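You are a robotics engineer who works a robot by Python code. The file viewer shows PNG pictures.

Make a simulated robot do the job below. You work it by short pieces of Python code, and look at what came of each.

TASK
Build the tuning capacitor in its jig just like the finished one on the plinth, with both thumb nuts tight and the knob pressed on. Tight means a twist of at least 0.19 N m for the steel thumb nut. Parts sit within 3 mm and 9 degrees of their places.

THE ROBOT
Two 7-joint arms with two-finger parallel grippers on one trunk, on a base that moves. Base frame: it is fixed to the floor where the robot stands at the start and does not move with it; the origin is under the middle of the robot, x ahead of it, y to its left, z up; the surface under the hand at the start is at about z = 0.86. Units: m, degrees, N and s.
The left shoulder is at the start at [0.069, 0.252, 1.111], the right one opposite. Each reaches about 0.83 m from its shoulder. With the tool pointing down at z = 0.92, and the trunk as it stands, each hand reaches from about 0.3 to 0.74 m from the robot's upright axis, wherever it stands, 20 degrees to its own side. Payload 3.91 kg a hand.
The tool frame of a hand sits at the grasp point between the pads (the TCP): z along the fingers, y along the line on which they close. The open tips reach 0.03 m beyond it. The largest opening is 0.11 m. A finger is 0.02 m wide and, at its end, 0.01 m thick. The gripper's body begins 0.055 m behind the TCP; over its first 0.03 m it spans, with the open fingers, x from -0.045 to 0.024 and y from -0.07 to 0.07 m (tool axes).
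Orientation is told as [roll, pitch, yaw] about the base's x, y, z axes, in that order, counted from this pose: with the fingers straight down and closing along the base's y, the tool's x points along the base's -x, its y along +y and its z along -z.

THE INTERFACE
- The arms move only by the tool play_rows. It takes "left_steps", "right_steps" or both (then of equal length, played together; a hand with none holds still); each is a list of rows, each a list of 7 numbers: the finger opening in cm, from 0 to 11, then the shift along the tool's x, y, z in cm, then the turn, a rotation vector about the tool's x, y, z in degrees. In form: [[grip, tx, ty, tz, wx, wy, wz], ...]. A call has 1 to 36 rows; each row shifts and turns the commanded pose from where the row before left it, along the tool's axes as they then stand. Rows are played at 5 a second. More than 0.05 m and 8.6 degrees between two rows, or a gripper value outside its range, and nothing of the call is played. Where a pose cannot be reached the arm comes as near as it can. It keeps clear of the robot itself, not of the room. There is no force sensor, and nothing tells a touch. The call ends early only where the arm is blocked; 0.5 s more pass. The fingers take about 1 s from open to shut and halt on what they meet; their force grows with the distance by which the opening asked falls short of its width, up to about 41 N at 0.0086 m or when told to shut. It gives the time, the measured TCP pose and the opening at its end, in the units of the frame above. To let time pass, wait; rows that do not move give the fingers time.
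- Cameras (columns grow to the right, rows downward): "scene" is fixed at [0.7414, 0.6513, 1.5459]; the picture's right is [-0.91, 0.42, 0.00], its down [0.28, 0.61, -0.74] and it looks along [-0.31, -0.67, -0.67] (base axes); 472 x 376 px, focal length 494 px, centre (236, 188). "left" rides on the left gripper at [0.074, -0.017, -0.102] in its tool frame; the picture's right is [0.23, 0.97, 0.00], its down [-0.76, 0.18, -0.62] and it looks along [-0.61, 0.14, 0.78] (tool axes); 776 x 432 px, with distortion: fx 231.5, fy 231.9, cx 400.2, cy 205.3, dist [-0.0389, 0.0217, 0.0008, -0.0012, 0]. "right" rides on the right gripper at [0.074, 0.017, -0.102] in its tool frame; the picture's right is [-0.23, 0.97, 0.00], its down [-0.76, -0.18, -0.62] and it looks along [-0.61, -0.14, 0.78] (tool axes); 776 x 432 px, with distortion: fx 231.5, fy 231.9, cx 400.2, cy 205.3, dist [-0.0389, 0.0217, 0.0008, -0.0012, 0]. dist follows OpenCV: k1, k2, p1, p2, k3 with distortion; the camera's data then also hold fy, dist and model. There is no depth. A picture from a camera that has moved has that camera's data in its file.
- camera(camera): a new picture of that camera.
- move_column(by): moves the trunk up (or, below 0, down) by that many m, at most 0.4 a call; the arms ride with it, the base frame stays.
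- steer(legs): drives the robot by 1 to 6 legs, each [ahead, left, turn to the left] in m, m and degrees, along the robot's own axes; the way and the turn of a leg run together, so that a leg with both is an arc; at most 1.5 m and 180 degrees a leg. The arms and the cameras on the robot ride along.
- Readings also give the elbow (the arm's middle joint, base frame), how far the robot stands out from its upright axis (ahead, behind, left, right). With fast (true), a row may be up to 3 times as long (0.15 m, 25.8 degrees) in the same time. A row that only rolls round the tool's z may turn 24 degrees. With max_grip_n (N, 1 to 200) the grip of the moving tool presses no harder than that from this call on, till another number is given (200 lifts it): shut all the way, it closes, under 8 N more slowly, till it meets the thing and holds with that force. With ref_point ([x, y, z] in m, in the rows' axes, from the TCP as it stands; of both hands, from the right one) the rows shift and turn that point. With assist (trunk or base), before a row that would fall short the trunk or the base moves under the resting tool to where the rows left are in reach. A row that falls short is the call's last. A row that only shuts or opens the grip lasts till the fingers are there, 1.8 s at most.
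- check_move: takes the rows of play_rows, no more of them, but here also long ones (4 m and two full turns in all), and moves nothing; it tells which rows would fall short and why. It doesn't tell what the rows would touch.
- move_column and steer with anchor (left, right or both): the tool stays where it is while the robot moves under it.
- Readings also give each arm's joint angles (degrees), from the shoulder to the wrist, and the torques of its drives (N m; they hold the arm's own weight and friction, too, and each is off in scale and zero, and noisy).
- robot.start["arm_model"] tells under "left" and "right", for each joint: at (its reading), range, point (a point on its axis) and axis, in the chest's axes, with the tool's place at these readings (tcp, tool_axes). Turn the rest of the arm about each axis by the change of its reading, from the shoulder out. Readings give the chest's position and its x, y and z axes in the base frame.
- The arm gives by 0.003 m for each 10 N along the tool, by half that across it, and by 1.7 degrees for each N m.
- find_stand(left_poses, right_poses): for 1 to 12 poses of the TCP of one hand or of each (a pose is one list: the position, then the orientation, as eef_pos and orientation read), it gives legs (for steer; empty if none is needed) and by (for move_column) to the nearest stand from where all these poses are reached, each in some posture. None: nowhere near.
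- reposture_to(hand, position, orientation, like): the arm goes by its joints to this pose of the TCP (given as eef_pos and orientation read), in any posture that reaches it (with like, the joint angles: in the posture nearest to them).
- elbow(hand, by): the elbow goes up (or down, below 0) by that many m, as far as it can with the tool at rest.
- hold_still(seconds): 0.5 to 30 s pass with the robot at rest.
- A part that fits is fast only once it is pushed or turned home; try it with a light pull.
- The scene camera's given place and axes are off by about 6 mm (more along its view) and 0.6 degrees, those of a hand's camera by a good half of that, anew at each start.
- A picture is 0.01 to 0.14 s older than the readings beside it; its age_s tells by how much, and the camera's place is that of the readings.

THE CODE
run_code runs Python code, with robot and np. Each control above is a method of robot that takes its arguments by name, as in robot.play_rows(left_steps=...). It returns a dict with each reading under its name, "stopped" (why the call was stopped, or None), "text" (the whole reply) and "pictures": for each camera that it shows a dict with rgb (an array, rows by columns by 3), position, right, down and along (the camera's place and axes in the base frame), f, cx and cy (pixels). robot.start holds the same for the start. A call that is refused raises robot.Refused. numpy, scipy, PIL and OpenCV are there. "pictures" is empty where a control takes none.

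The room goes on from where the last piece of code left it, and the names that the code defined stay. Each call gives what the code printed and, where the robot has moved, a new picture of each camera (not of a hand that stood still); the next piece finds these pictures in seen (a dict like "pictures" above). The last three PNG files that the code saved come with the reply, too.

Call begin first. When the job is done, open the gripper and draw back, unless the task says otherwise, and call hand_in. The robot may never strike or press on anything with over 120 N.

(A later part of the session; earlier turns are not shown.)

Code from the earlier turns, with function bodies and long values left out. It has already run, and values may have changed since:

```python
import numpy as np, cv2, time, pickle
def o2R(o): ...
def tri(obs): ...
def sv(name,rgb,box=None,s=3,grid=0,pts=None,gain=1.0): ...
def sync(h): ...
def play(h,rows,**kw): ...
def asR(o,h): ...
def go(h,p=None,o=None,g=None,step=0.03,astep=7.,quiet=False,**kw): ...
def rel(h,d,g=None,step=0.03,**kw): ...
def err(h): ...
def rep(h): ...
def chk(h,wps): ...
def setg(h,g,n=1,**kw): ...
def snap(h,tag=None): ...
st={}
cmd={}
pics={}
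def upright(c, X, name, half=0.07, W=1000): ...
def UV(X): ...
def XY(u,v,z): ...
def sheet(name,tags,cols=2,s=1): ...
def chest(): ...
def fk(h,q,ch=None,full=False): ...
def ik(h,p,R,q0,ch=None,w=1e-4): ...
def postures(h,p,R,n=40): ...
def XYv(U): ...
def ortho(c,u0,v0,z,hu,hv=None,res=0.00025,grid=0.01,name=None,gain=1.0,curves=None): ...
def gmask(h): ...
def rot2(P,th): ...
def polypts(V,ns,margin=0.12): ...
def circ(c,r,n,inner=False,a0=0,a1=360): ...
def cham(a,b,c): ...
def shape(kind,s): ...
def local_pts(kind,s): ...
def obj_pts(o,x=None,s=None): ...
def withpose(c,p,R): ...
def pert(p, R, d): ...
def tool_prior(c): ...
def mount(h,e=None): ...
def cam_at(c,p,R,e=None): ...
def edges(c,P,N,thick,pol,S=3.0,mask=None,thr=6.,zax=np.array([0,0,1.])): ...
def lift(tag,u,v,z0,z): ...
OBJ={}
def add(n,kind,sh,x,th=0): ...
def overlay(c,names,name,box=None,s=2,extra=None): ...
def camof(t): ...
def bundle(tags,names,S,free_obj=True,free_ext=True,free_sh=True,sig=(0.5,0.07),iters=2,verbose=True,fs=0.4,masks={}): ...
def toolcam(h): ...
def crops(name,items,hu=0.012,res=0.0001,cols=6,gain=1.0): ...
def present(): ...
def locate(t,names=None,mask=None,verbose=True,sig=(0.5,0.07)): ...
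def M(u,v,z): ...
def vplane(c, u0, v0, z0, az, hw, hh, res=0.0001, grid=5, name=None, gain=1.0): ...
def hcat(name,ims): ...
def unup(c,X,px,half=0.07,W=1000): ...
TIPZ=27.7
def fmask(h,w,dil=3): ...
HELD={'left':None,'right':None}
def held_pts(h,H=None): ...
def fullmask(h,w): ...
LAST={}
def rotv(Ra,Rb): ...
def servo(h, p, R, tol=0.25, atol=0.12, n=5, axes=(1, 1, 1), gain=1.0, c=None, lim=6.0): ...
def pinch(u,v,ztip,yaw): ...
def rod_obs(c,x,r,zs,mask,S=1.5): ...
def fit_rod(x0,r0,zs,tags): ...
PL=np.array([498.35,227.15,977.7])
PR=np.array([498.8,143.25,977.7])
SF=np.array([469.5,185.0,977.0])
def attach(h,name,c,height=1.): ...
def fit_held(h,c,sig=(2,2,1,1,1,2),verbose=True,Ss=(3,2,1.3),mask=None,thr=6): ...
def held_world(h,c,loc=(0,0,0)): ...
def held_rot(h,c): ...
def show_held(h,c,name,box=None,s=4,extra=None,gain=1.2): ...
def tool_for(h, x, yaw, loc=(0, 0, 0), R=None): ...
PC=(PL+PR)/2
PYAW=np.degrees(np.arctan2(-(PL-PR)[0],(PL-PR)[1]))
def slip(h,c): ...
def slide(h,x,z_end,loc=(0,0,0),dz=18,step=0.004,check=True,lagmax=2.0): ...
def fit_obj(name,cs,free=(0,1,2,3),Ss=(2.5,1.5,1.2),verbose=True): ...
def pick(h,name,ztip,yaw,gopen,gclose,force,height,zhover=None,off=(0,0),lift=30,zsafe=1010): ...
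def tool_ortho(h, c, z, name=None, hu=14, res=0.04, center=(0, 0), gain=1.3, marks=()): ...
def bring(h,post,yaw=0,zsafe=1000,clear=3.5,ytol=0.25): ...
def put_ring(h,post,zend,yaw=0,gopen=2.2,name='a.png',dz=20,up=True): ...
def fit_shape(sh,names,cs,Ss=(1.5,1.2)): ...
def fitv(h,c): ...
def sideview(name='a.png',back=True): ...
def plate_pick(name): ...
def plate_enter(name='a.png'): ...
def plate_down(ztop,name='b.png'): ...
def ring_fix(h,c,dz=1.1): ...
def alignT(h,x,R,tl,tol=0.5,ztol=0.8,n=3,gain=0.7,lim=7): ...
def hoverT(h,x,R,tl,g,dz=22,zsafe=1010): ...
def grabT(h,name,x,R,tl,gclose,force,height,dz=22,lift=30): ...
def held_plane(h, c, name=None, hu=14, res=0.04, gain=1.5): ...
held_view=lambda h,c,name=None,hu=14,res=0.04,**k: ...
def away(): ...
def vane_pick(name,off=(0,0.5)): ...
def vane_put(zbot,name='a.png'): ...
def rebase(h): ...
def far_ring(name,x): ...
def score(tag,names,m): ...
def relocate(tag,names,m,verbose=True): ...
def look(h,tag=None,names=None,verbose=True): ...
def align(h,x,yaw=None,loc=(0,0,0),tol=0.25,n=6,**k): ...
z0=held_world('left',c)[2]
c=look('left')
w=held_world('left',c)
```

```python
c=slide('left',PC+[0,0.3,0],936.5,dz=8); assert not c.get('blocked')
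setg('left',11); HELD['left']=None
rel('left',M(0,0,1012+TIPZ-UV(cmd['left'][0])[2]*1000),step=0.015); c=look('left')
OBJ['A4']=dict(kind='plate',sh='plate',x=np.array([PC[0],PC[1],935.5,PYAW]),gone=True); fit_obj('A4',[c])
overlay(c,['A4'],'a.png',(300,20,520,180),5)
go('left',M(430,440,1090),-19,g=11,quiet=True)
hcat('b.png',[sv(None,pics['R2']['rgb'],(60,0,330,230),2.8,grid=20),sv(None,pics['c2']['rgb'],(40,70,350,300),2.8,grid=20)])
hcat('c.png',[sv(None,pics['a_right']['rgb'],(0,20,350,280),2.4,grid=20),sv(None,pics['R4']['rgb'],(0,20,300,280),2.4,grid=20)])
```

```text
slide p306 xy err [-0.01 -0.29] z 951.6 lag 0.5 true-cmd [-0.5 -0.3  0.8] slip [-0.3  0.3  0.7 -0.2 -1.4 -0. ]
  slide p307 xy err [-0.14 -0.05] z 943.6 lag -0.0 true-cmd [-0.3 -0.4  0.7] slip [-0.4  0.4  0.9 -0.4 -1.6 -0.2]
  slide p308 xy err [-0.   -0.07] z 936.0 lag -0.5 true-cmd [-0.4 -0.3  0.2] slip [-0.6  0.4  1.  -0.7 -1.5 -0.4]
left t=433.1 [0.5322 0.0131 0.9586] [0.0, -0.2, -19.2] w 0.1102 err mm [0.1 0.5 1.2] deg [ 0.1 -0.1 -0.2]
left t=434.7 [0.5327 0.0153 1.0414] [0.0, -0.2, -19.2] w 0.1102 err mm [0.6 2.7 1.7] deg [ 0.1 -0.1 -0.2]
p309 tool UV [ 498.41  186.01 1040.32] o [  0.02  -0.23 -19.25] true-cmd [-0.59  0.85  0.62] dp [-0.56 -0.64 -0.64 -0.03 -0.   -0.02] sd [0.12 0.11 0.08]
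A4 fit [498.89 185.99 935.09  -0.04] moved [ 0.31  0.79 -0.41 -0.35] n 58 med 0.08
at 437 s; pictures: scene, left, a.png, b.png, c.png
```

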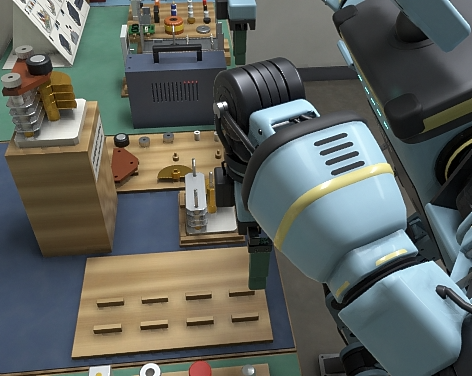

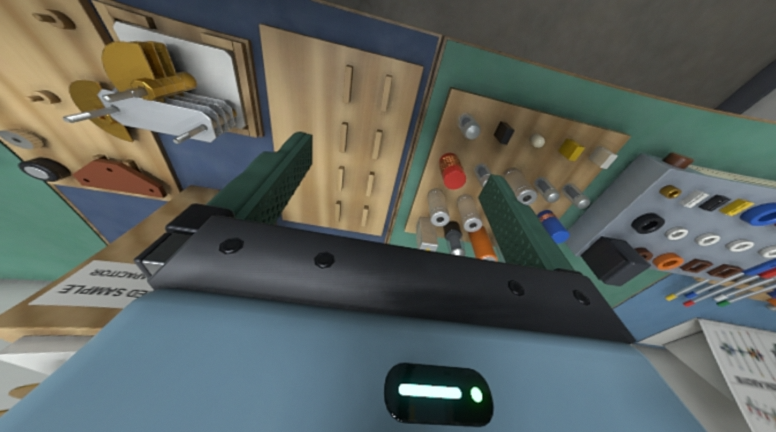

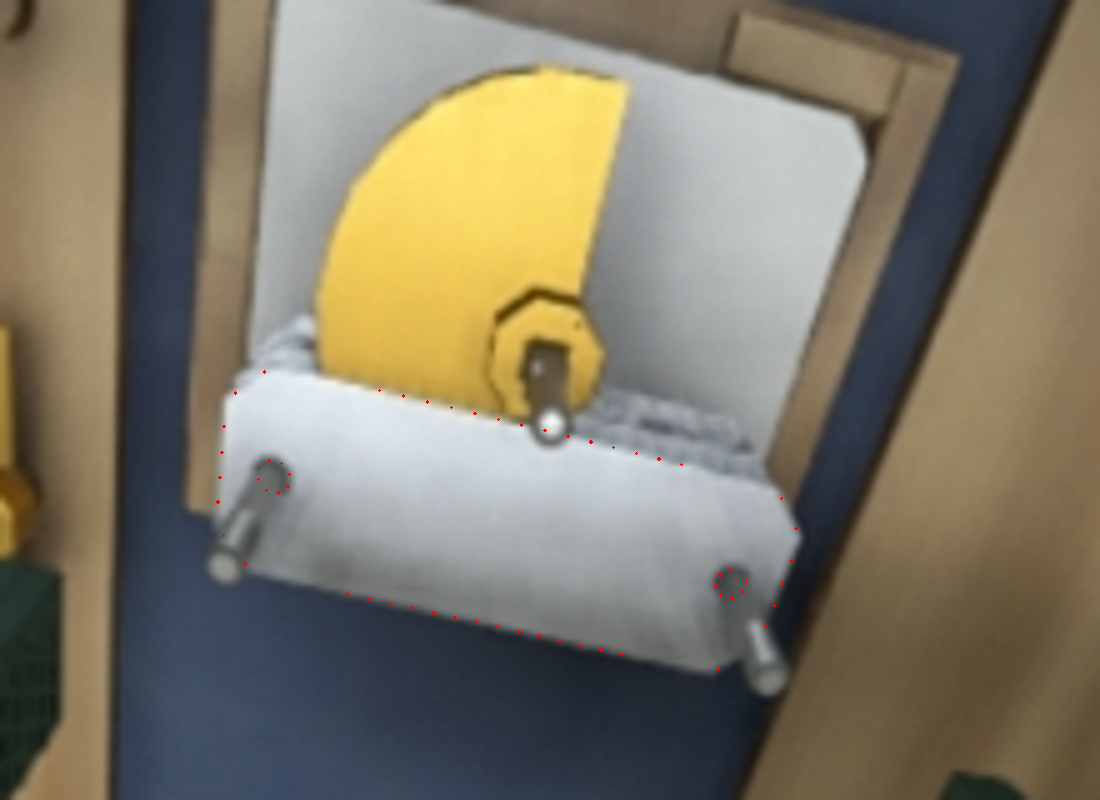

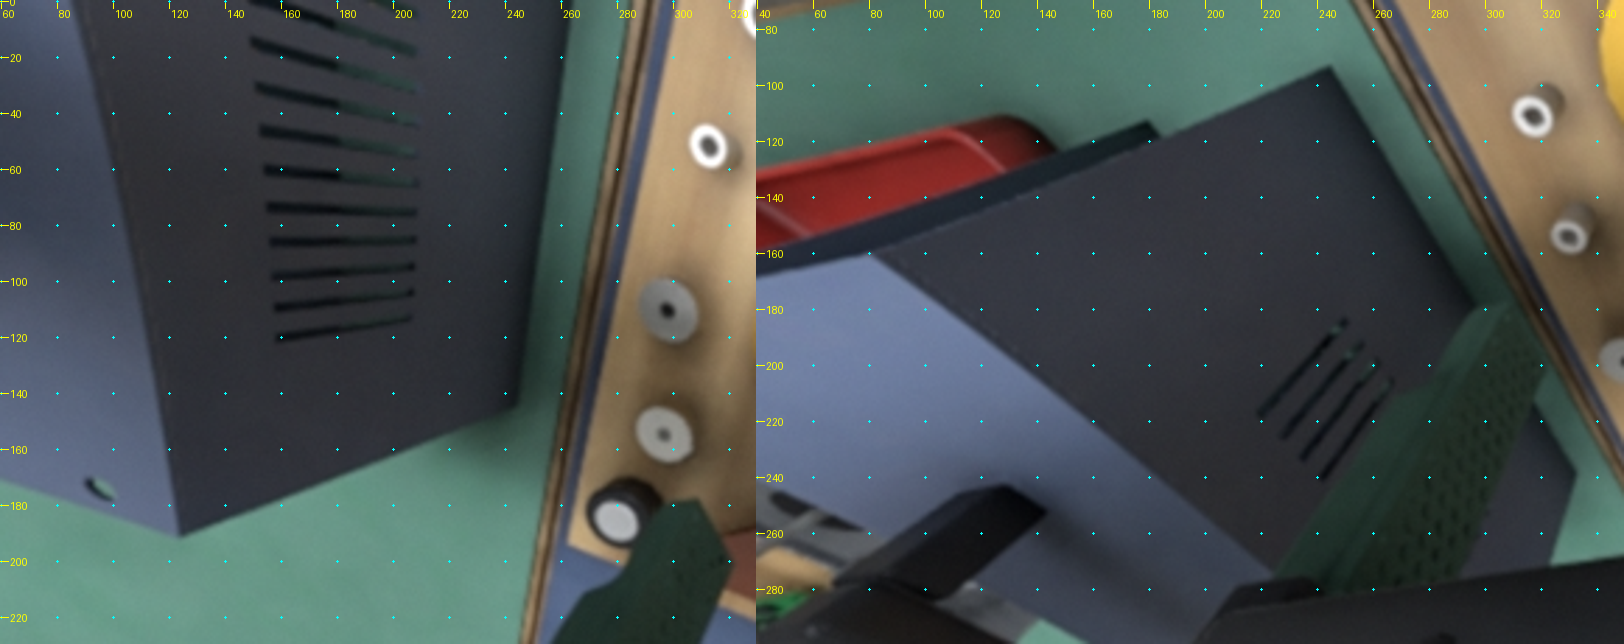

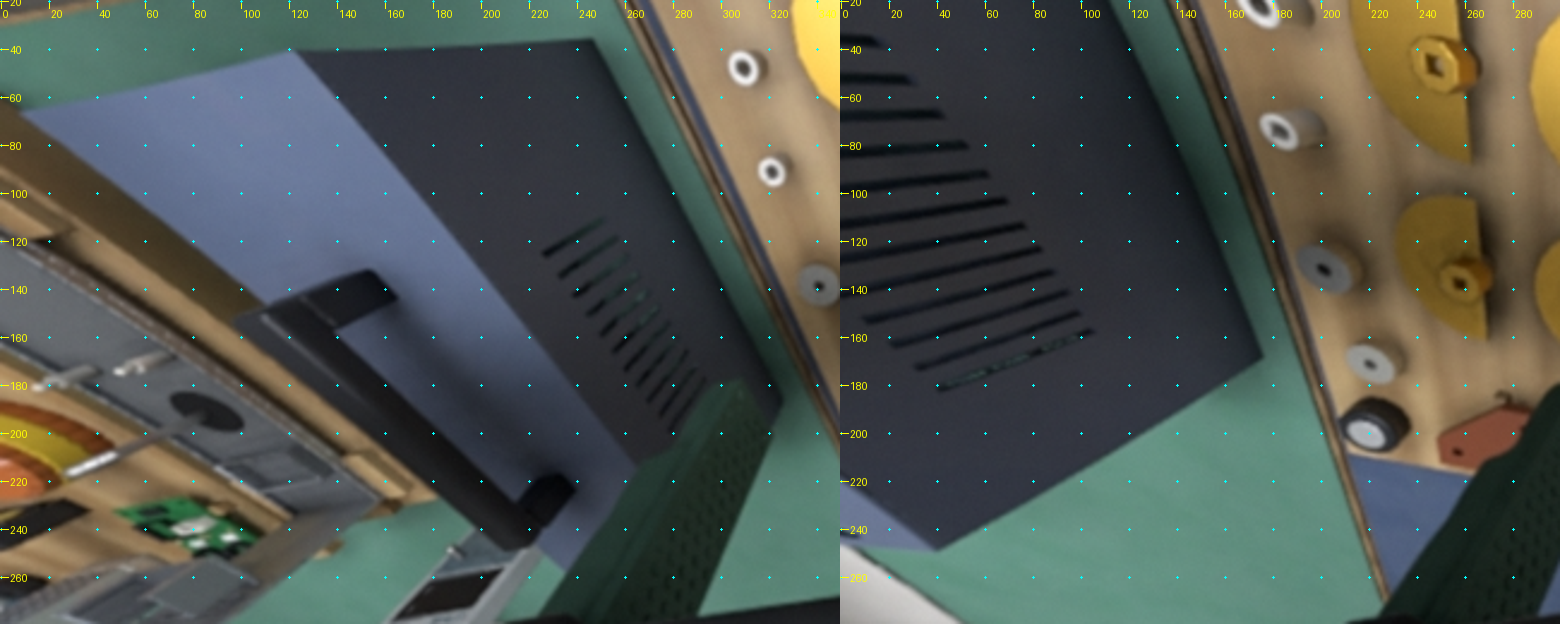

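```python
for n,ob in [('far top',[('R2',(123.5,191.5)),('R4',(40,249))]),('far bottom',[('R2',(244,145)),('R4',(176,168)),('c2',(332.5,238))]),('near top',[('c2',(81,160)),('a_right',(122,40.5))]),('near bottom',[('c2',(245,93.5)),('a_right',(247,35.5))]),('handle foot',[('c2',(143,252)),('a_right',(165,143))])]:
    X,e=tri([(camof(t),np.array(uv,float)) for t,uv in ob]); print(n,(UV(X)*1000).round(0),e)
c1=look('left'); c2=look('right'); c309=camof('p309'); c309['tag']='p309'
b0=OBJ['base']['x'].copy(); fit_obj('base',[c1,c2,c309]); OBJ['base']['x']=b0
crops('a.png',[(cc,*P_) for P_ in(PL,PR,SF) for cc in(c309,c1,c2)],cols=3,hu=0.012,res=0.0001)
```

```text
far top [ 637. -129. 1011.] [array([-0.1, -0.1]), array([0.2, 0.1])]
far bottom [ 638. -132.  858.] [array([-0.4, -0.5]), array([0.5, 0. ]), array([0.2, 0.3])]
near top [ 415. -130. 1011.] [array([0.1, 0. ]), array([-0.1, -0. ])]
near bottom [ 415. -129.  864.] [array([0.2, 0. ]), array([-0.1, -0.1])]
handle foot [ 478. -164. 1013.] [array([-0.1,  0. ]), array([0., 0.])]
p310 tool UV [ 429.71  441.74 1091.86] o [ -0.06  -0.24 -19.29] true-cmd [-0.29  1.74  1.86] dp [ 0.42  1.08 -0.04  0.02 -0.02  0.09] sd [0.3  0.17 0.25]
p311 tool UV [ 396.44  -49.05 1099.36] o [  0.45  -0.02 -19.35] true-cmd [-3.56  0.95 -0.64] dp [-0.45  0.21  0.74 -0.    0.05 -0.05] sd [0.19 0.19 0.2 ]
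base fit [473.24 184.8  882.44   0.55] moved [-0.06  0.05 -0.2   0.24] n 63 med 0.07
at 437 s; pictures: a.png
```

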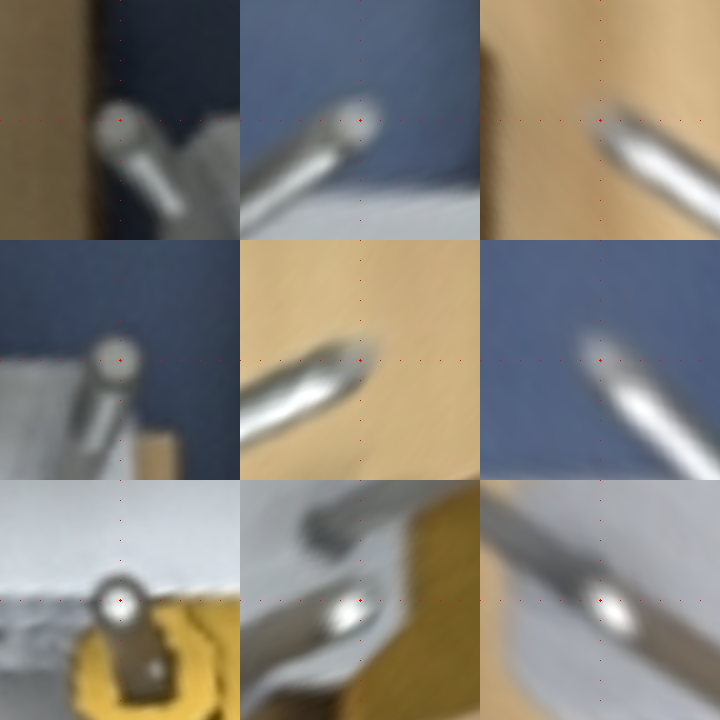

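```python
RV=o2R([0,0,-109])
rebase('right')
go('right',M(450,-20,1090),RV,g=2.6,quiet=True); print(st['right_joint angles'])
x=np.array([444.05,-54.3,890.3]); TLG=[0,0.75,17.0]
c=hoverT('right',x,RV,TLG,2.6,dz=24,zsafe=1040)
crops('c.png',[(c,*x),(c,488.4,-60.8,890.3),(c,553,-62.7,884.7)],cols=3,hu=0.015,res=0.00007)
```

```text
[152.3, 46.6, -101.0, 115.1, -63.2, 93.0, -23.5]
  alignT p313 err [-0.91  2.3   1.15] ang [-0.19 -0.21  0.01]
  alignT p314 err [ 0.03  0.47 -0.4 ] ang [-0.17 -0.1   0.05]
at 444 s; pictures: scene, right, c.png
```

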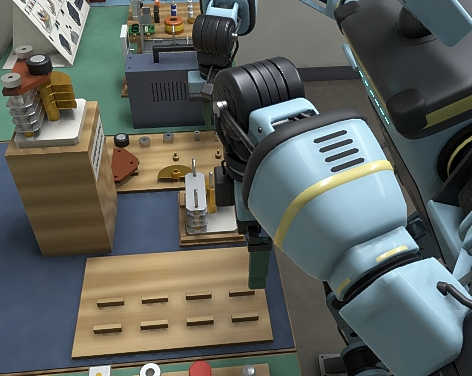

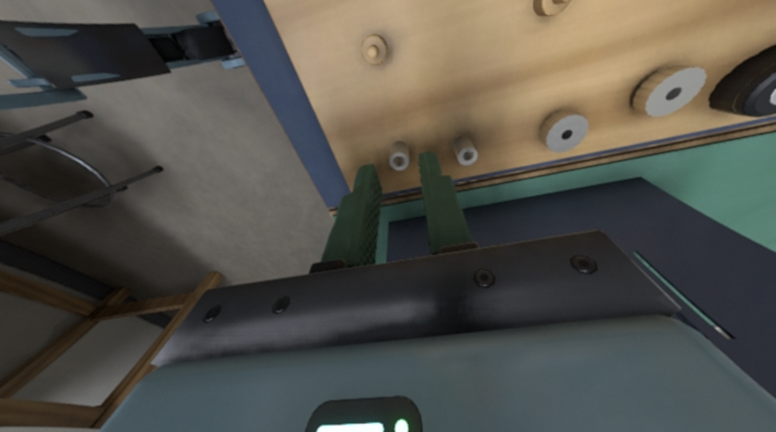

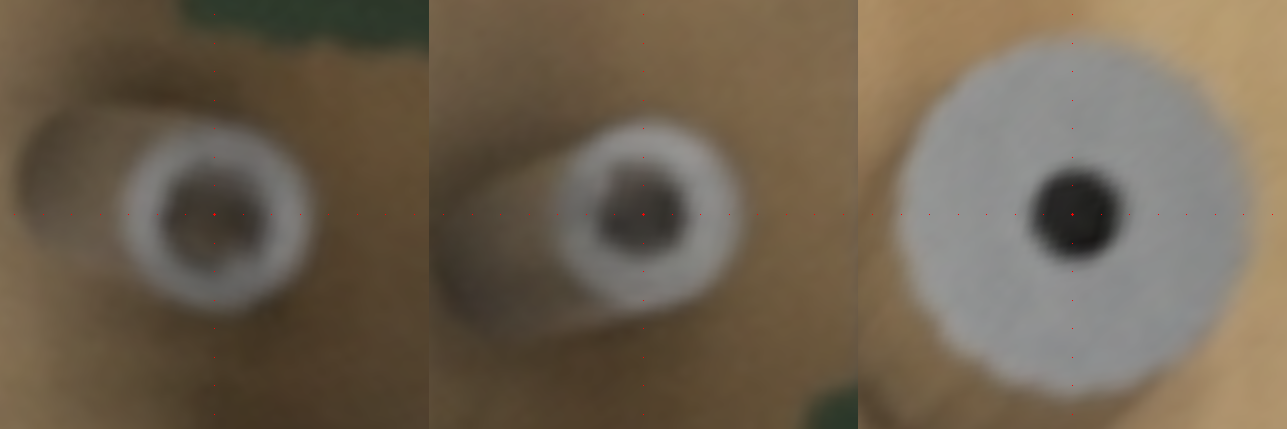

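```python
c=grabT('right','G0',x+[-0.1,-0.2,0],RV,TLG,0.4,12,20.0,dz=24)
HELD['right']['t'][1]=0.75
held_view('right',c,'b.png',hu=20,res=0.05)
```

```text
alignT p315 err [-0.58  0.76  0.35] ang [-0.16 -0.13  0.  ]
  alignT p316 err [-0.77 -0.33 -0.64] ang [-0.14 -0.09 -0.01]
  alignT p317 err [ 0.31  0.22 -0.99] ang [-0.18 -0.11  0.01]
  alignT p318 err [-0.75 -0.41  0.09] ang [-0.17 -0.15  0.  ]
right t=447.7 [ 0.4034 -0.1959  0.9085] [-0.2, 0.2, -108.9] w 0.0108 err mm [ 2.5 -2.6  1.6] deg [0.3 0.1 0.1]
p319 tool UV [444.13 -54.15 907.16] o [  -0.19    0.1  -109.01] true-cmd [ 2.2  -1.91  0.23] dp [-0.81  0.43 -0.77 -0.04  0.04 -0.05] sd [0.09 0.14 0.11]
attached [-0.38 -0.13 16.86]
p320 tool UV [443.47 -53.53 936.28] o [  -0.16    0.13 -109.04] true-cmd [ 1.53 -1.29 -0.65] dp [-0.99 -0.27 -0.62 -0.03  0.05 -0.1 ] sd [0.1  0.14 0.13]
at 449 s; pictures: scene, right, b.png
```

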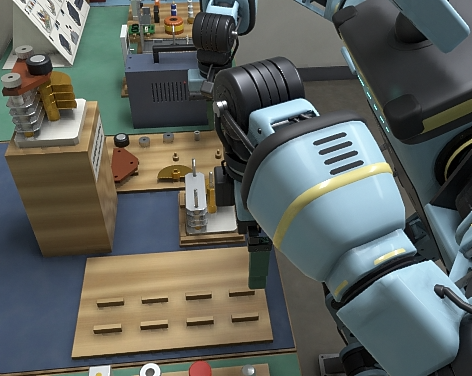

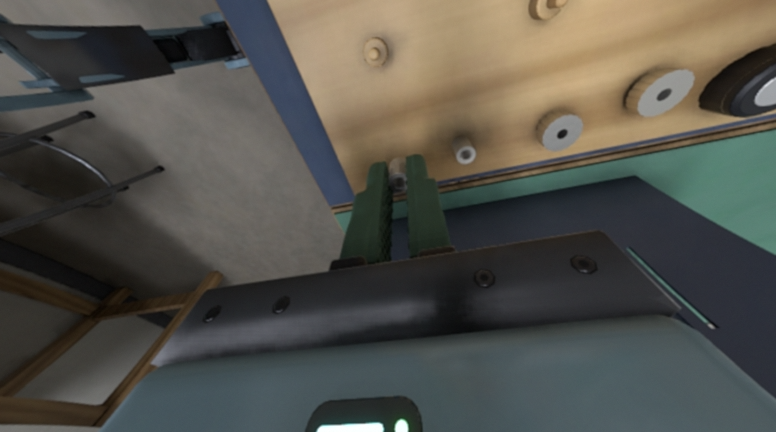

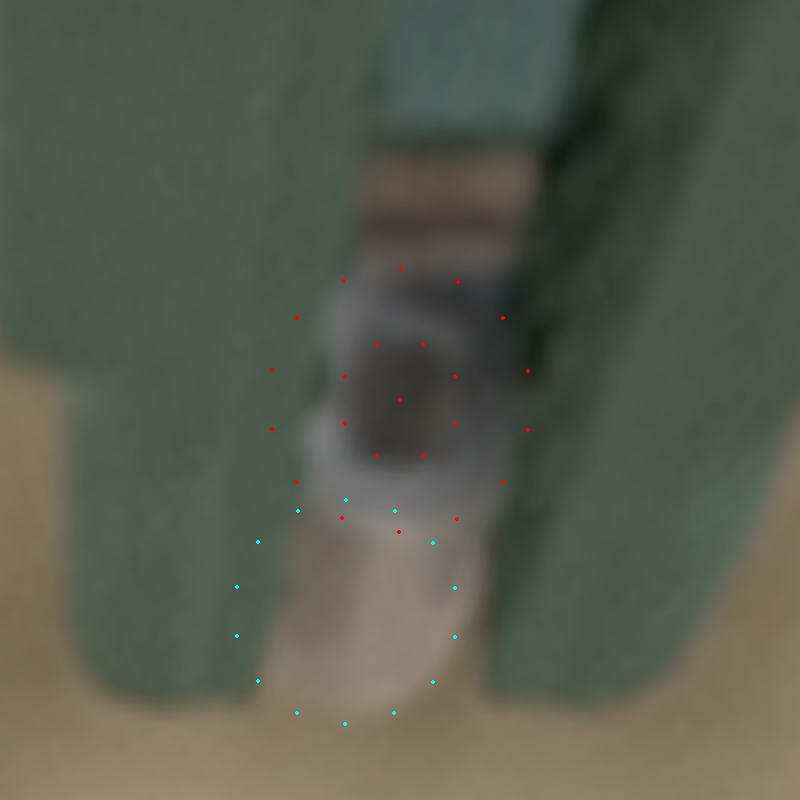

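```python
def away_r(yawp=90,z=1025):
    h='right'; cur=held_world(h,LAST[h])
    go(h,tool_for(h,[cur[0],cur[1]+10,z],0,R=cmd[h][1])[0],quiet=True)
    go(h,tool_for(h,[min(cur[0],520),40,z],0,R=cmd[h][1])[0],quiet=True)
    go(h,*tool_for(h,[490,110,z],yawp),quiet=True); look(h,verbose=False)
def past_shoulder(h,post,loc,zs=960.5):
    c=slide(h,post,zs+2.2,loc=loc,check=False,dz=20); assert not c.get('blocked')
    for k in range(6):
        z0=held_world(h,c,loc)[2]; rel(h,M(0,0,-(z0-zs+2.5)),step=0.0015,quiet=True)
        c=look(h,verbose=False); w=held_world(h,c,loc); print('  shoulder z %.1f'%w[2],'xy err',(post[:2]-w[:2]).round(2))
        if w[2]<zs-1.0: return c
        rel(h,M(0,0,4.7),step=0.002,quiet=True); c=align(h,[post[0],post[1],zs+2.2],None,loc,tol=0.3,n=3,ztol=1)
    raise RuntimeError('shoulder')
def put_long(post,name):
    h='right'; hh=HELD[h]['h']; loc=(0,0,-hh)
    c=bring(h,post,90,ytol=1); i0=held_view(h,c,None,hu=20,res=0.08); z0=held_world(h,c,loc)[2]
    rel(h,[0,0,-0.006],step=0.002,quiet=True)
    c=look(h,verbose=False); lag=held_world(h,c,loc)[2]-(z0-6); print('entered',(held_world(h,c,loc)-post).round(2),'lag %.1f'%lag)
    i1=held_view(h,c,None,hu=20,res=0.08); hcat(name,[i0,i1])
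    if lag>1.6: raise RuntimeError('check entry')
    c=past_shoulder(h,post,loc)
    c=slide(h,post,936.5,loc=loc,check=False,dz=11)
    i2=held_view(h,c,None,hu=20,res=0.08); hcat(name,[i0,i1,i2]); assert not c.get('blocked')
    setg(h,2.3); HELD[h]=None
    rel(h,M(0,0,1012+TIPZ-UV(cmd[h][0])[2]*1000),step=0.015)
away_r(); put_long(PL+[0,0.15,0],'a.png')
rebase('right'); go('right',M(470,40,1060),[0,0,-60],quiet=True); go('right',M(485,-30,1070),RV,g=2.6,quiet=True)
x=np.array([488.3,-61.0,890.3])
c=hoverT('right',x,RV,TLG,2.6,dz=24,zsafe=1040)
c=grabT('right','G1',x,RV,TLG,0.4,12,20.0,dz=24)
HELD['right']['t'][1]=0.75
held_view('right',c,'b.png',hu=20,res=0.05)
```

```text
align p322 err [-0.88  2.77 -1.44] ang [ 0.22 -0.11  0.05]
  align p323 err [-0.97  0.36 -0.62] ang [ 0.26 -0.1  -0.01]
  align p324 err [-0.05 -0.84  0.49] ang [ 0.25 -0.07  0.02]
  align p325 err [-1.13  0.38 -0.5 ] ang [ 0.24 -0.11  0.01]
  align p326 err [-0.2  -0.41  0.26] ang [ 0.25 -0.08  0.03]
entered [ 0.17  0.13 -4.14] lag 0.1
  slide p328 xy err [0.91 0.2 ] z 962.2 lag -0.5 true-cmd [ 1.3 -1.8 -1.7] slip [0. 0. 0. 0. 0. 0.]
  shoulder z 958.5 xy err [ 0.08 -0.15]
  slide p330 xy err [ 0.24 -0.24] z 947.3 lag -0.2 true-cmd [ 1.9 -1.3 -1.3] slip [0. 0. 0. 0. 0. 0.]
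  slide p331 xy err [0.77 0.3 ] z 936.1 lag -0.4 true-cmd [ 1.2 -1.7 -1.8] slip [0. 0. 0. 0. 0. 0.]
right t=465.1 [0.5438 0.0522 0.9745] [-0.4, 0.1, -18.8] w 0.0227 err mm [ 0.6 -2.1 -0.2] deg [-0.2  0.1 -0. ]
right t=466.6 [0.5443 0.0538 1.04  ] [-0.3, 0.1, -18.8] w 0.0227 err mm [ 1.1 -0.5  0.3] deg [-0.1  0.  -0. ]
  alignT p333 err [-0.53 -0.07 -0.46] ang [-0.16 -0.18 -0.03]
  alignT p334 err [ 0.06 -0.02  1.44] ang [-0.15 -0.22 -0.02]
  alignT p335 err [ 0.09 -0.12  1.26] ang [-0.15 -0.19 -0.02]
  alignT p336 err [ 0.16 -0.15 -0.79] ang [-0.16 -0.19 -0.01]
right t=476.5 [ 0.4426 -0.2165  0.9089] [-0.2, 0.1, -109.0] w 0.0108 err mm [1.4 0.  0. ] deg [0.2 0.2 0. ]
p337 tool UV [487.52 -61.   908.11] o [  -0.26    0.11 -108.99] true-cmd [-0.14  0.09 -0.75] dp [-0.8  -0.38 -0.32  0.01  0.11  0.01] sd [0.11 0.13 0.07]
attached [-0.03  0.86 17.81]
p338 tool UV [487.47 -60.95 937.67] o [  -0.14    0.09 -108.97] true-cmd [-0.19  0.15 -1.2 ] dp [-1.01  0.01 -0.66 -0.03  0.04  0.02] sd [0.12 0.14 0.09]
at 478 s; pictures: scene, right, a.png, b.png
```

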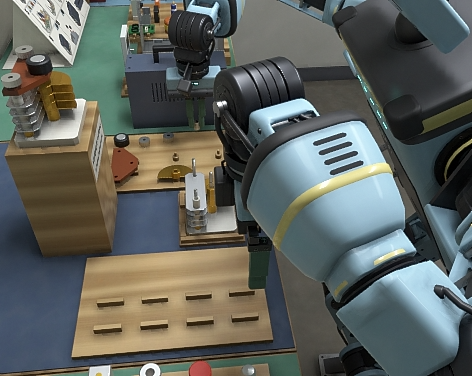

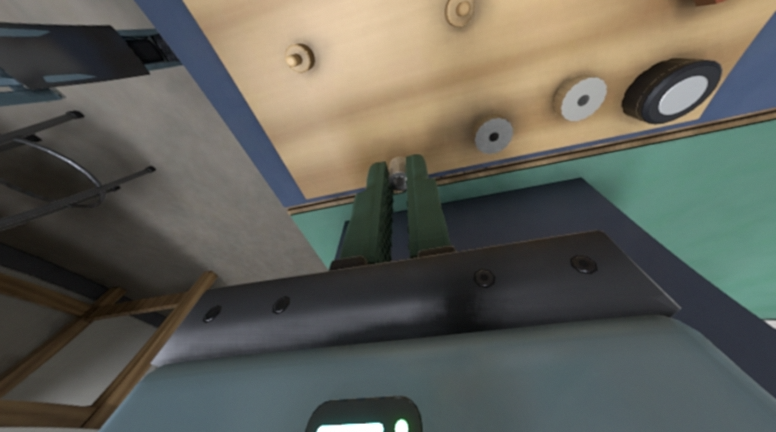

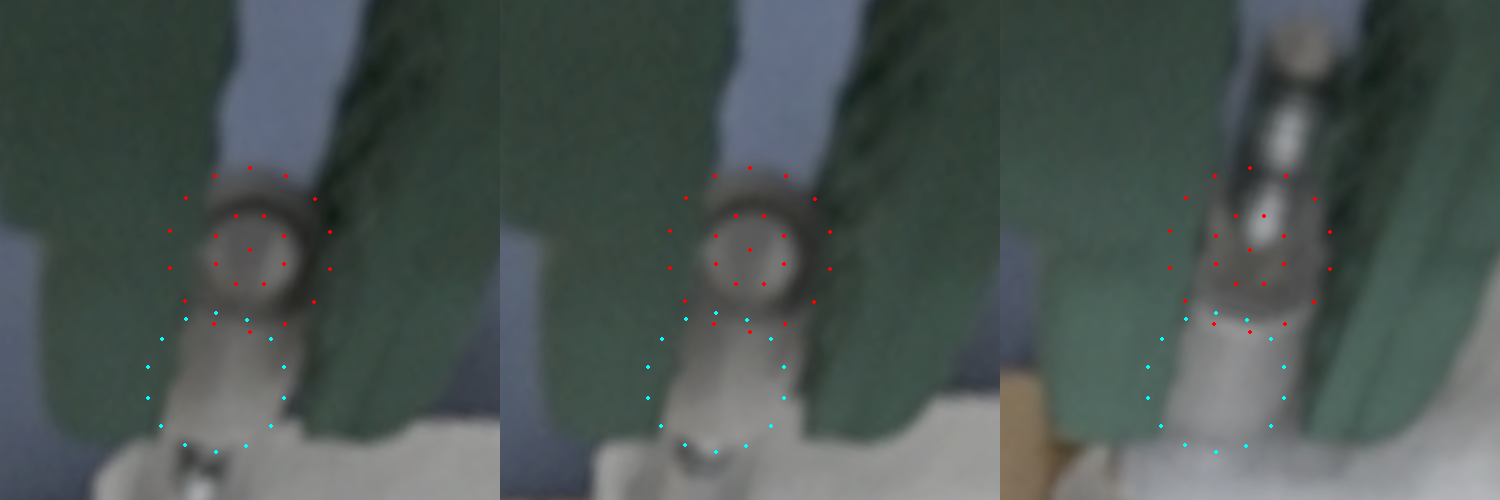

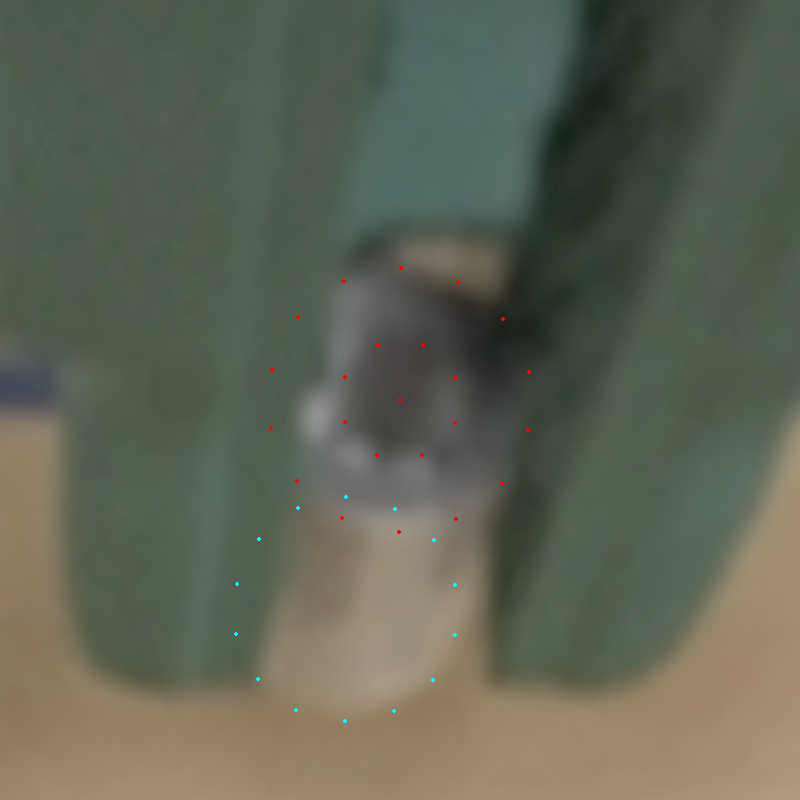

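```python
HELD['right']['t']+=np.array([-0.25,0,-0.1])
away_r(); put_long(PR+[0,0.15,0],'a.png')
rebase('right'); c=vane_pick('V2'); show_held('right',c,'b.png')
```

```text
align p340 err [-0.77 -0.21 -2.73] ang [ 0.03 -0.01  0.13]
  align p341 err [-0.72 -0.25 -0.57] ang [ 0.   -0.06  0.13]
  align p342 err [0.29 0.58 0.58] ang [-0.02 -0.07  0.17]
  align p343 err [ 0.32 -0.2  -0.35] ang [ 0.   -0.05  0.12]
  align p344 err [ 0.29 -0.18 -0.49] ang [-0.   -0.06  0.12]
entered [-0.43 -0.25 -4.21] lag -0.7
  slide p346 xy err [-0.5  -0.26] z 963.7 lag 1.0 true-cmd [1.  0.2 0.5] slip [0. 0. 0. 0. 0. 0.]
  shoulder z 957.7 xy err [-0.37 -0.26]
  slide p348 xy err [ 0.44 -0.23] z 946.5 lag -0.2 true-cmd [0.2 0.4 0. ] slip [0. 0. 0. 0. 0. 0.]
  slide p349 xy err [-0.24  0.08] z 935.4 lag -1.1 true-cmd [ 0.7  0.1 -1.1] slip [0. 0. 0. 0. 0. 0.]
right t=493.7 [ 0.5177 -0.028   0.9748] [-0.2, 0.1, -18.5] w 0.0225 err mm [ 0.2 -0.6  0.6] deg [ 0.1 -0.   0.1]
right t=495.1 [ 0.518  -0.0281  1.0408] [-0.2, 0.2, -18.5] w 0.0225 err mm [ 0.5 -0.7  1.1] deg [0.1 0.1 0.1]
  align p351 err [-1.26 -0.64  1.01] ang [ 0.07 -0.28  0.21]
  align p352 err [-0.37 -0.74 -0.13] ang [ 0.04 -0.27  0.21]
  align p353 err [ 0.73  0.36 -0.16] ang [ 0.06 -0.25  0.24]
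  align p354 err [ 0.37 -0.21 -0.24] ang [ 0.04 -0.25  0.19]
  align p355 err [ 0.12 -0.03  0.12] ang [ 0.04 -0.25  0.19]
right t=502.2 [ 0.5331 -0.1024  0.9143] [-0.1, 0.1, -18.9] w 0.0179 err mm [1.6 1.2 0.8] deg [-0.1  0.1 -0.2]
p356 tool UV [537.05  76.   913.14] o [ -0.12   0.07 -18.93] true-cmd [ 0.77  0.93 -0.4 ] dp [-0.43 -0.64 -0.78 -0.02  0.01  0.01] sd [0.2  0.12 0.14]
attached [ 0.13  0.07 18.97]
p357 tool UV [536.83  75.03 938.59] o [ -0.1    0.04 -18.96] true-cmd [ 0.55 -0.04  0.05] dp [-0.72 -0.46  0.1  -0.09  0.05 -0.02] sd [0.16 0.1  0.11]
held t [-0.    0.72 18.8 ] d [-0.13 -0.    0.13  0.05 -0.09  0.03] n 29 med 0.09 sd [0.16 0.1  0.26 0.19 0.56 0.22]
rot in tool [ 0.05 -0.09  0.03]
at 504 s; pictures: scene, right, a.png, b.png
```

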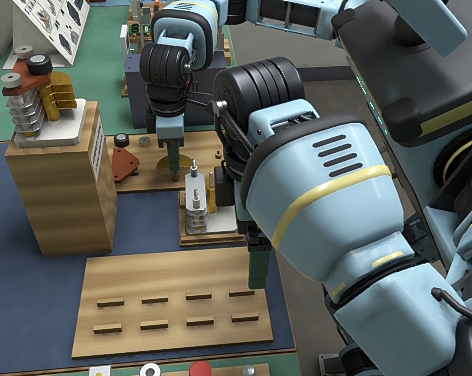

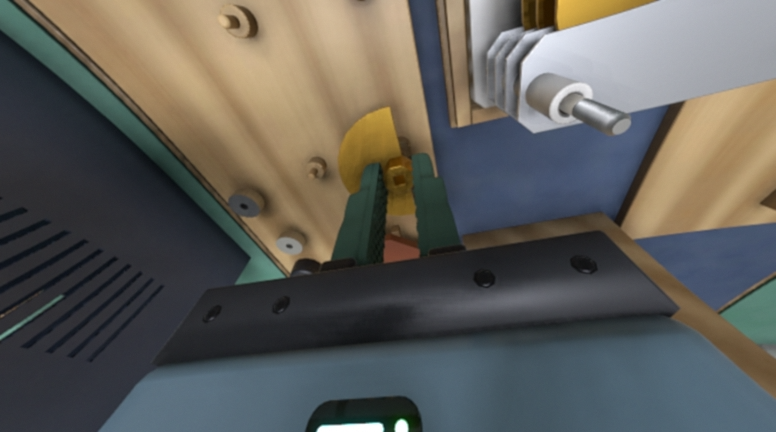

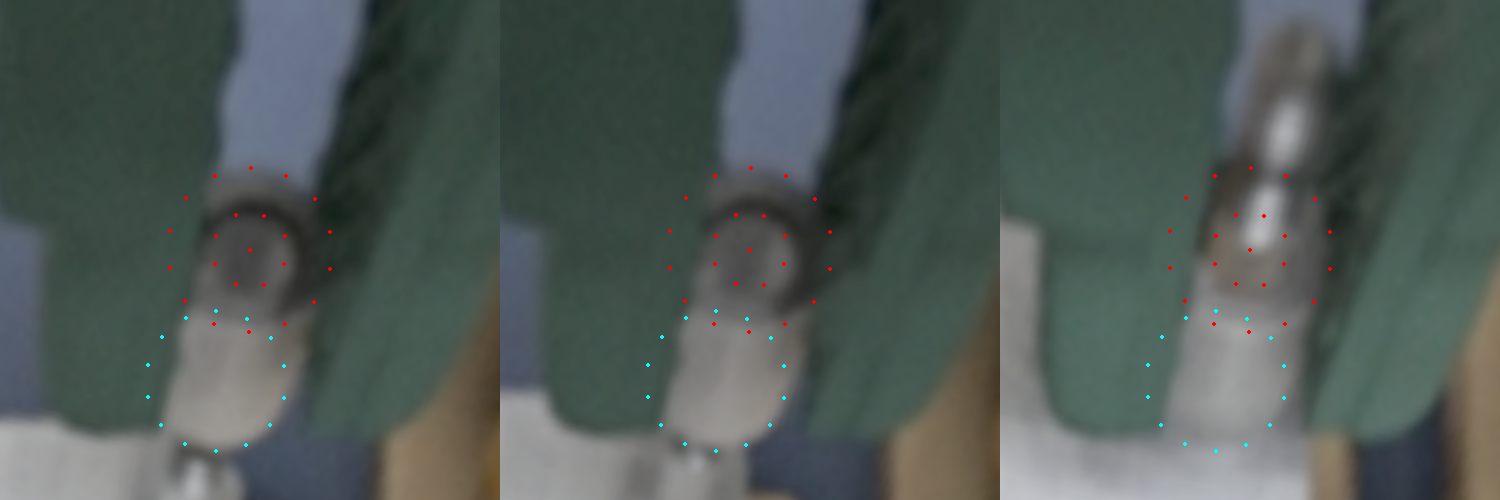

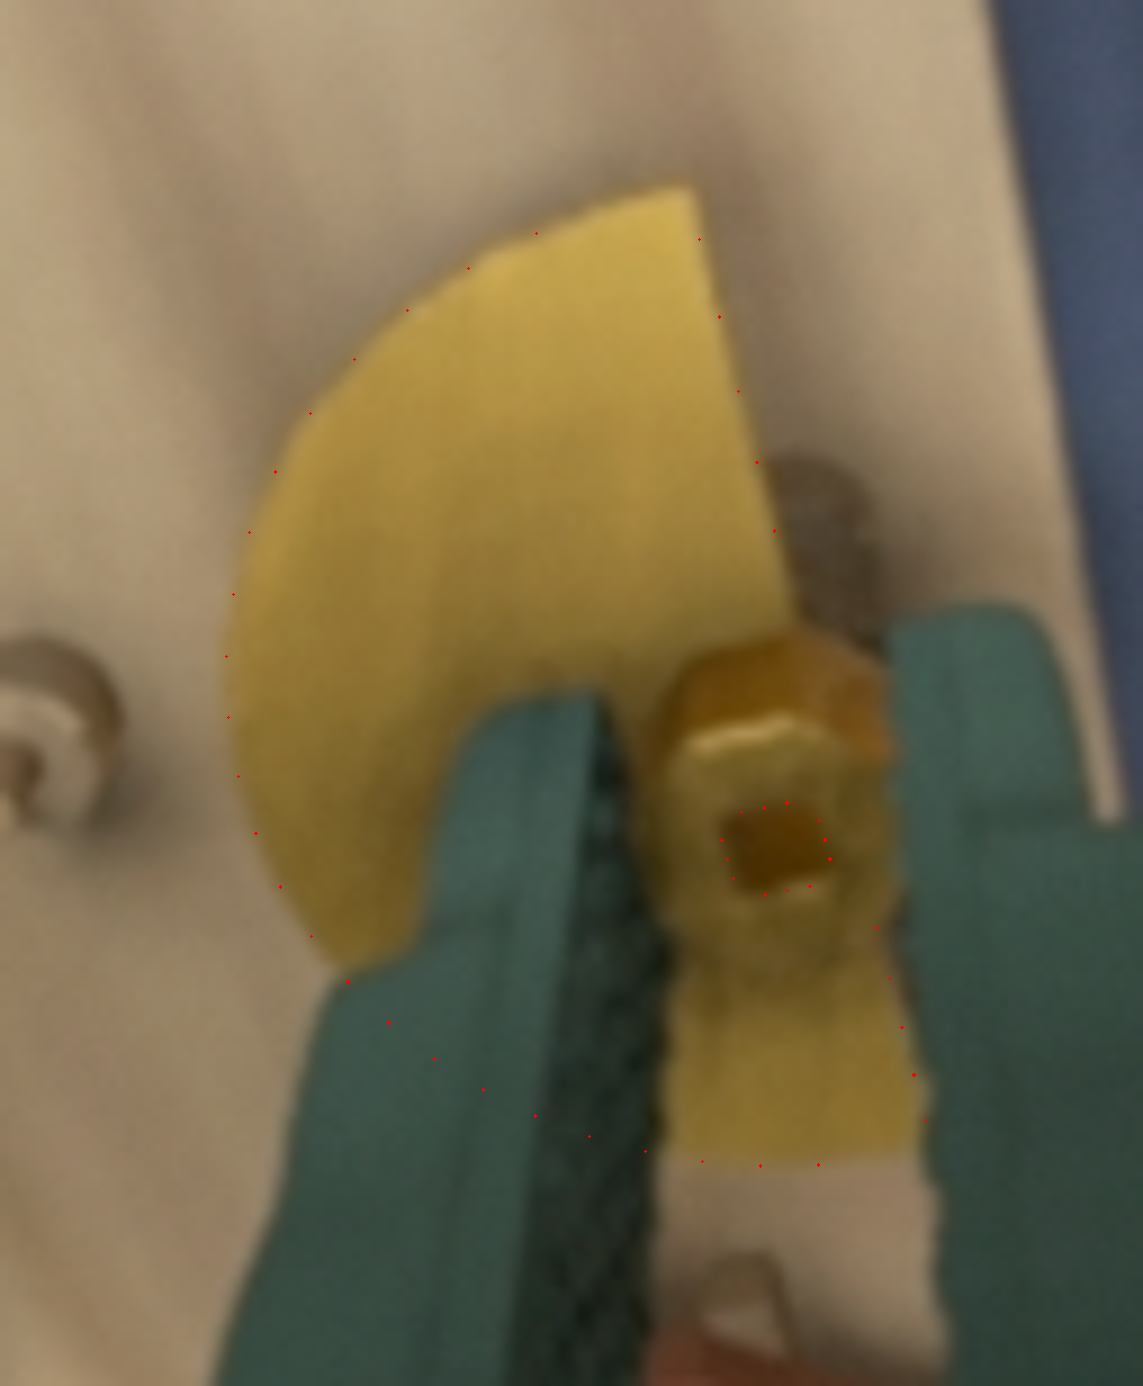

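```python
h='right'; loc=(0,0,-13.6)
c=bring(h,SF,0.3,ytol=0.5); i0=held_view(h,c,None,hu=20,res=0.08); z0=held_world(h,c,loc)[2]
rel(h,[0,0,-0.006],step=0.002,quiet=True)
c=look(h,verbose=False); lag=held_world(h,c,loc)[2]-z0+6; print('entered',(held_world(h,c,loc)-SF).round(2),'lag %.1f'%lag)
assert lag<1.6
c=slide(h,SF,957,loc=loc,dz=9,check=False); assert not c.get('blocked')
c=slide(h,SF,951,loc=loc,dz=8,step=0.002,lagmax=1.6,check=False); assert not c.get('blocked')
c=slide(h,SF,942.6,loc=loc,dz=10,check=False)
i2=held_view(h,c,None,hu=20,res=0.08); hcat('b.png',[i0,i2]); assert not c.get('blocked')
setg(h,2.8); HELD[h]=None
rel(h,M(0,0,1012+TIPZ-UV(cmd[h][0])[2]*1000),step=0.015); c1=look(h)
OBJ['B4']=dict(kind='vane2',sh='vane3',x=np.array([SF[0],SF[1],955.5,0.3]),gone=True); fit_obj('B4',[c1])
go('right',M(400,185,1040),[0,-45,-19],g=11,quiet=True)
go('right',M(385,185,985),[0,-62,-19],quiet=True)
c=look('right'); upright(c,M(485,185,935),'a.png',0.07)
```

```text
align p358 err [-1.3  -0.7  -1.27] ang [0.2  0.03 0.28]
  align p359 err [-0.18 -0.73 -1.09] ang [0.19 0.06 0.28]
  align p360 err [-0.13  0.31 -1.08] ang [0.17 0.04 0.28]
  align p361 err [-0.1   0.31  0.3 ] ang [0.15 0.   0.29]
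  align p362 err [-0.08  0.29  0.26] ang [0.15 0.01 0.29]
entered [ 0.03 -0.12 -3.25] lag 1.0
  slide p364 xy err [-0.21  0.09] z 964.7 lag -0.0 true-cmd [1.4 0.5 0.4] slip [0. 0. 0. 0. 0. 0.]
  slide p365 xy err [-0.35  0.01] z 956.1 lag -0.9 true-cmd [ 1.7  0.5 -0.5] slip [0. 0. 0. 0. 0. 0.]
  slide p366 xy err [0.08 0.02] z 950.8 lag -0.2 true-cmd [ 1.4  0.5 -0.7] slip [0. 0. 0. 0. 0. 0.]
  slide p367 xy err [ 0.07 -0.07] z 943.2 lag 0.6 true-cmd [ 1.3  0.6 -0. ] slip [0. 0. 0. 0. 0. 0.]
right t=514.3 [0.5024 0.0216 0.9753] [-0.1, -0.1, -19.0] w 0.0276 err mm [-0.   0.2 -0.4] deg [-0.2 -0.1 -0.3]
right t=515.9 [0.5041 0.0229 1.0408] [-0.1, -0.1, -19.0] w 0.0276 err mm [1.7 1.5 1.1] deg [-0.2 -0.1 -0.3]
p368 tool UV [ 470.12  185.43 1039.39] o [ -0.2   -0.13 -18.98] true-cmd [ 2.03  1.61 -0.31] dp [ 0.83 -0.35 -0.65 -0.13  0.04  0.07] sd [0.17 0.13 0.09]
B4 fit [469.59 185.21 955.52   0.14] moved [ 0.09  0.21  0.02 -0.16] n 43 med 0.07
p369 tool UV [ 407.66  185.6  1039.41] o [ -0.09 -41.01 -18.94] true-cmd [22.66  0.6  54.41] dp [ 0.85 -0.54 -0.76 -0.13 -0.07 -0.  ] sd [0.3  0.16 0.16]
at 518 s; pictures: scene, right, b.png, a.png
```

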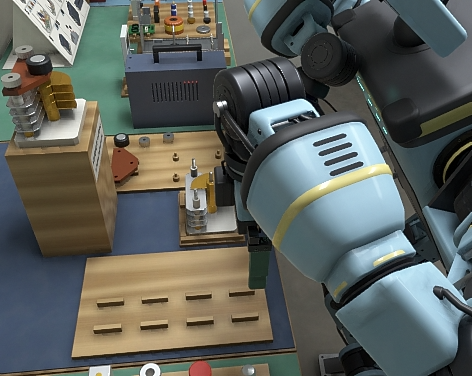

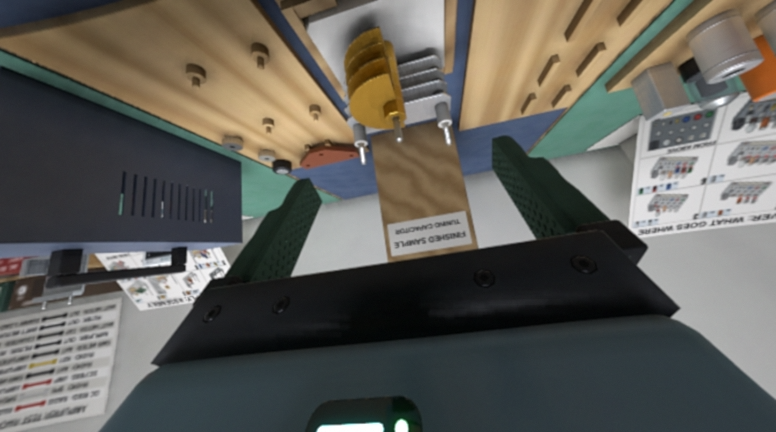

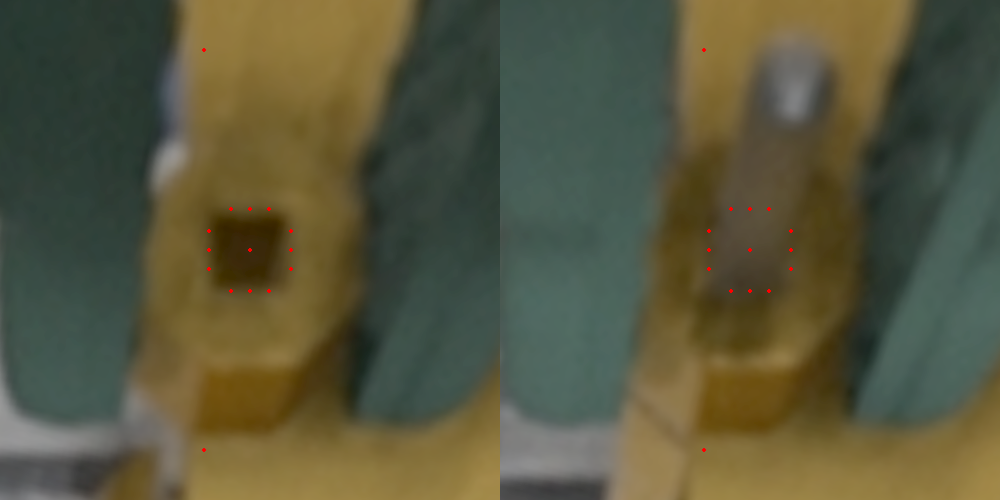

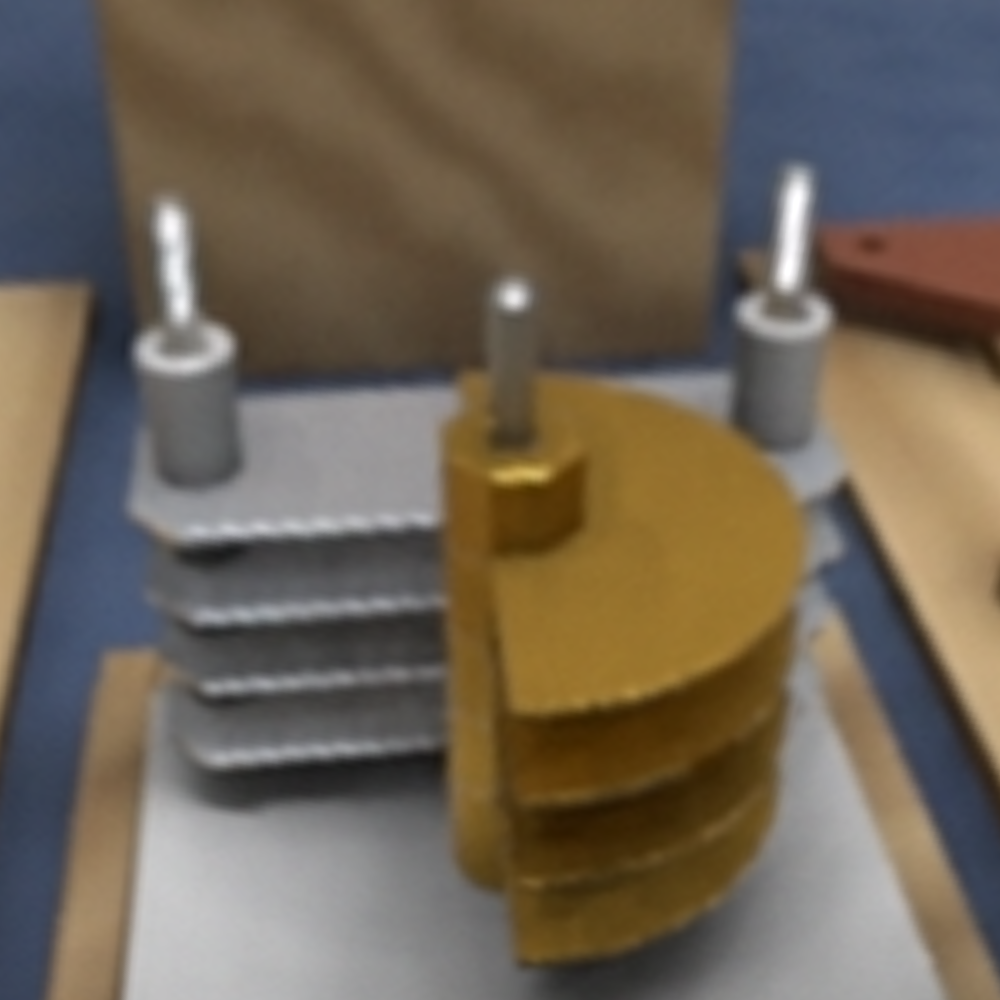

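```python
_play=play
def play(h,rows,**kw):
    r=_play(h,rows,**kw); e,a=err(h)
    if np.abs(e).max()>TOLSHORT[0] or np.abs(a).max()>TOLSHORT[1]:
        print('OFF',e.round(1),a.round(1)); print(r['text']); sync(h); raise RuntimeError('short')
    return r
TOLSHORT=[9,2.5]
sync('right'); print(st['right_joint angles'])
r=rel('right',M(20,0,10),step=0.01); print(r['text'])
rebase('right')
```

```text
[146.9, 8.6, -94.0, 130.8, -103.8, 93.6, -58.1]
right t=519.2 [0.4637 0.0363 1.0505] [0.1, -40.9, -19.2] w 0.11 err mm [-0.6 -1.   0.3] deg [ 0.   0.  -0.1]
time: 519.2
left_eef_pos: [0.5499, 0.2764, 1.092]
left_orientation: [0.1, -0.2, -19.1]
left_grip_width: 0.1102
left_joint angles: [138.2, 57.8, -79.6, 121.0, 113.1, -106.8, 67.8]
left_joint torques: [13.39, -2.85, 6.14, -2.15, 0.1, 0.09, -0.03]
left_elbow: [0.5063, 0.5676, 1.1789]
right_eef_pos: [0.4637, 0.0363, 1.0505]
right_orientation: [0.1, -40.9, -19.2]
right_grip_width: 0.11
right_joint angles: [147.9, 10.2, -94.4, 127.7, -103.6, 91.8, -62.6]
right_joint torques: [12.95, 2.29, 5.38, -1.45, -0.68, 0.21, -0.09]
right_elbow: [0.3373, -0.2256, 1.2676]
right joints allow a turn about the tool's z of: [240.0, -110.0]
trunk travel left (down, up): [-0.375, 0.139]
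robot x, y, heading: [0.0908, 0.1652, -19.7]
stands out: [0.443, 0.3, 0.587, 0.35]
chest position: [0.1394, 0.1468, 1.1194]
chest axes: [[0.8237, -0.2926, -0.4857], [0.3347, 0.9423, 0.0], [0.4577, -0.1626, 0.8741]]
at 519 s; pictures: scene, right
```

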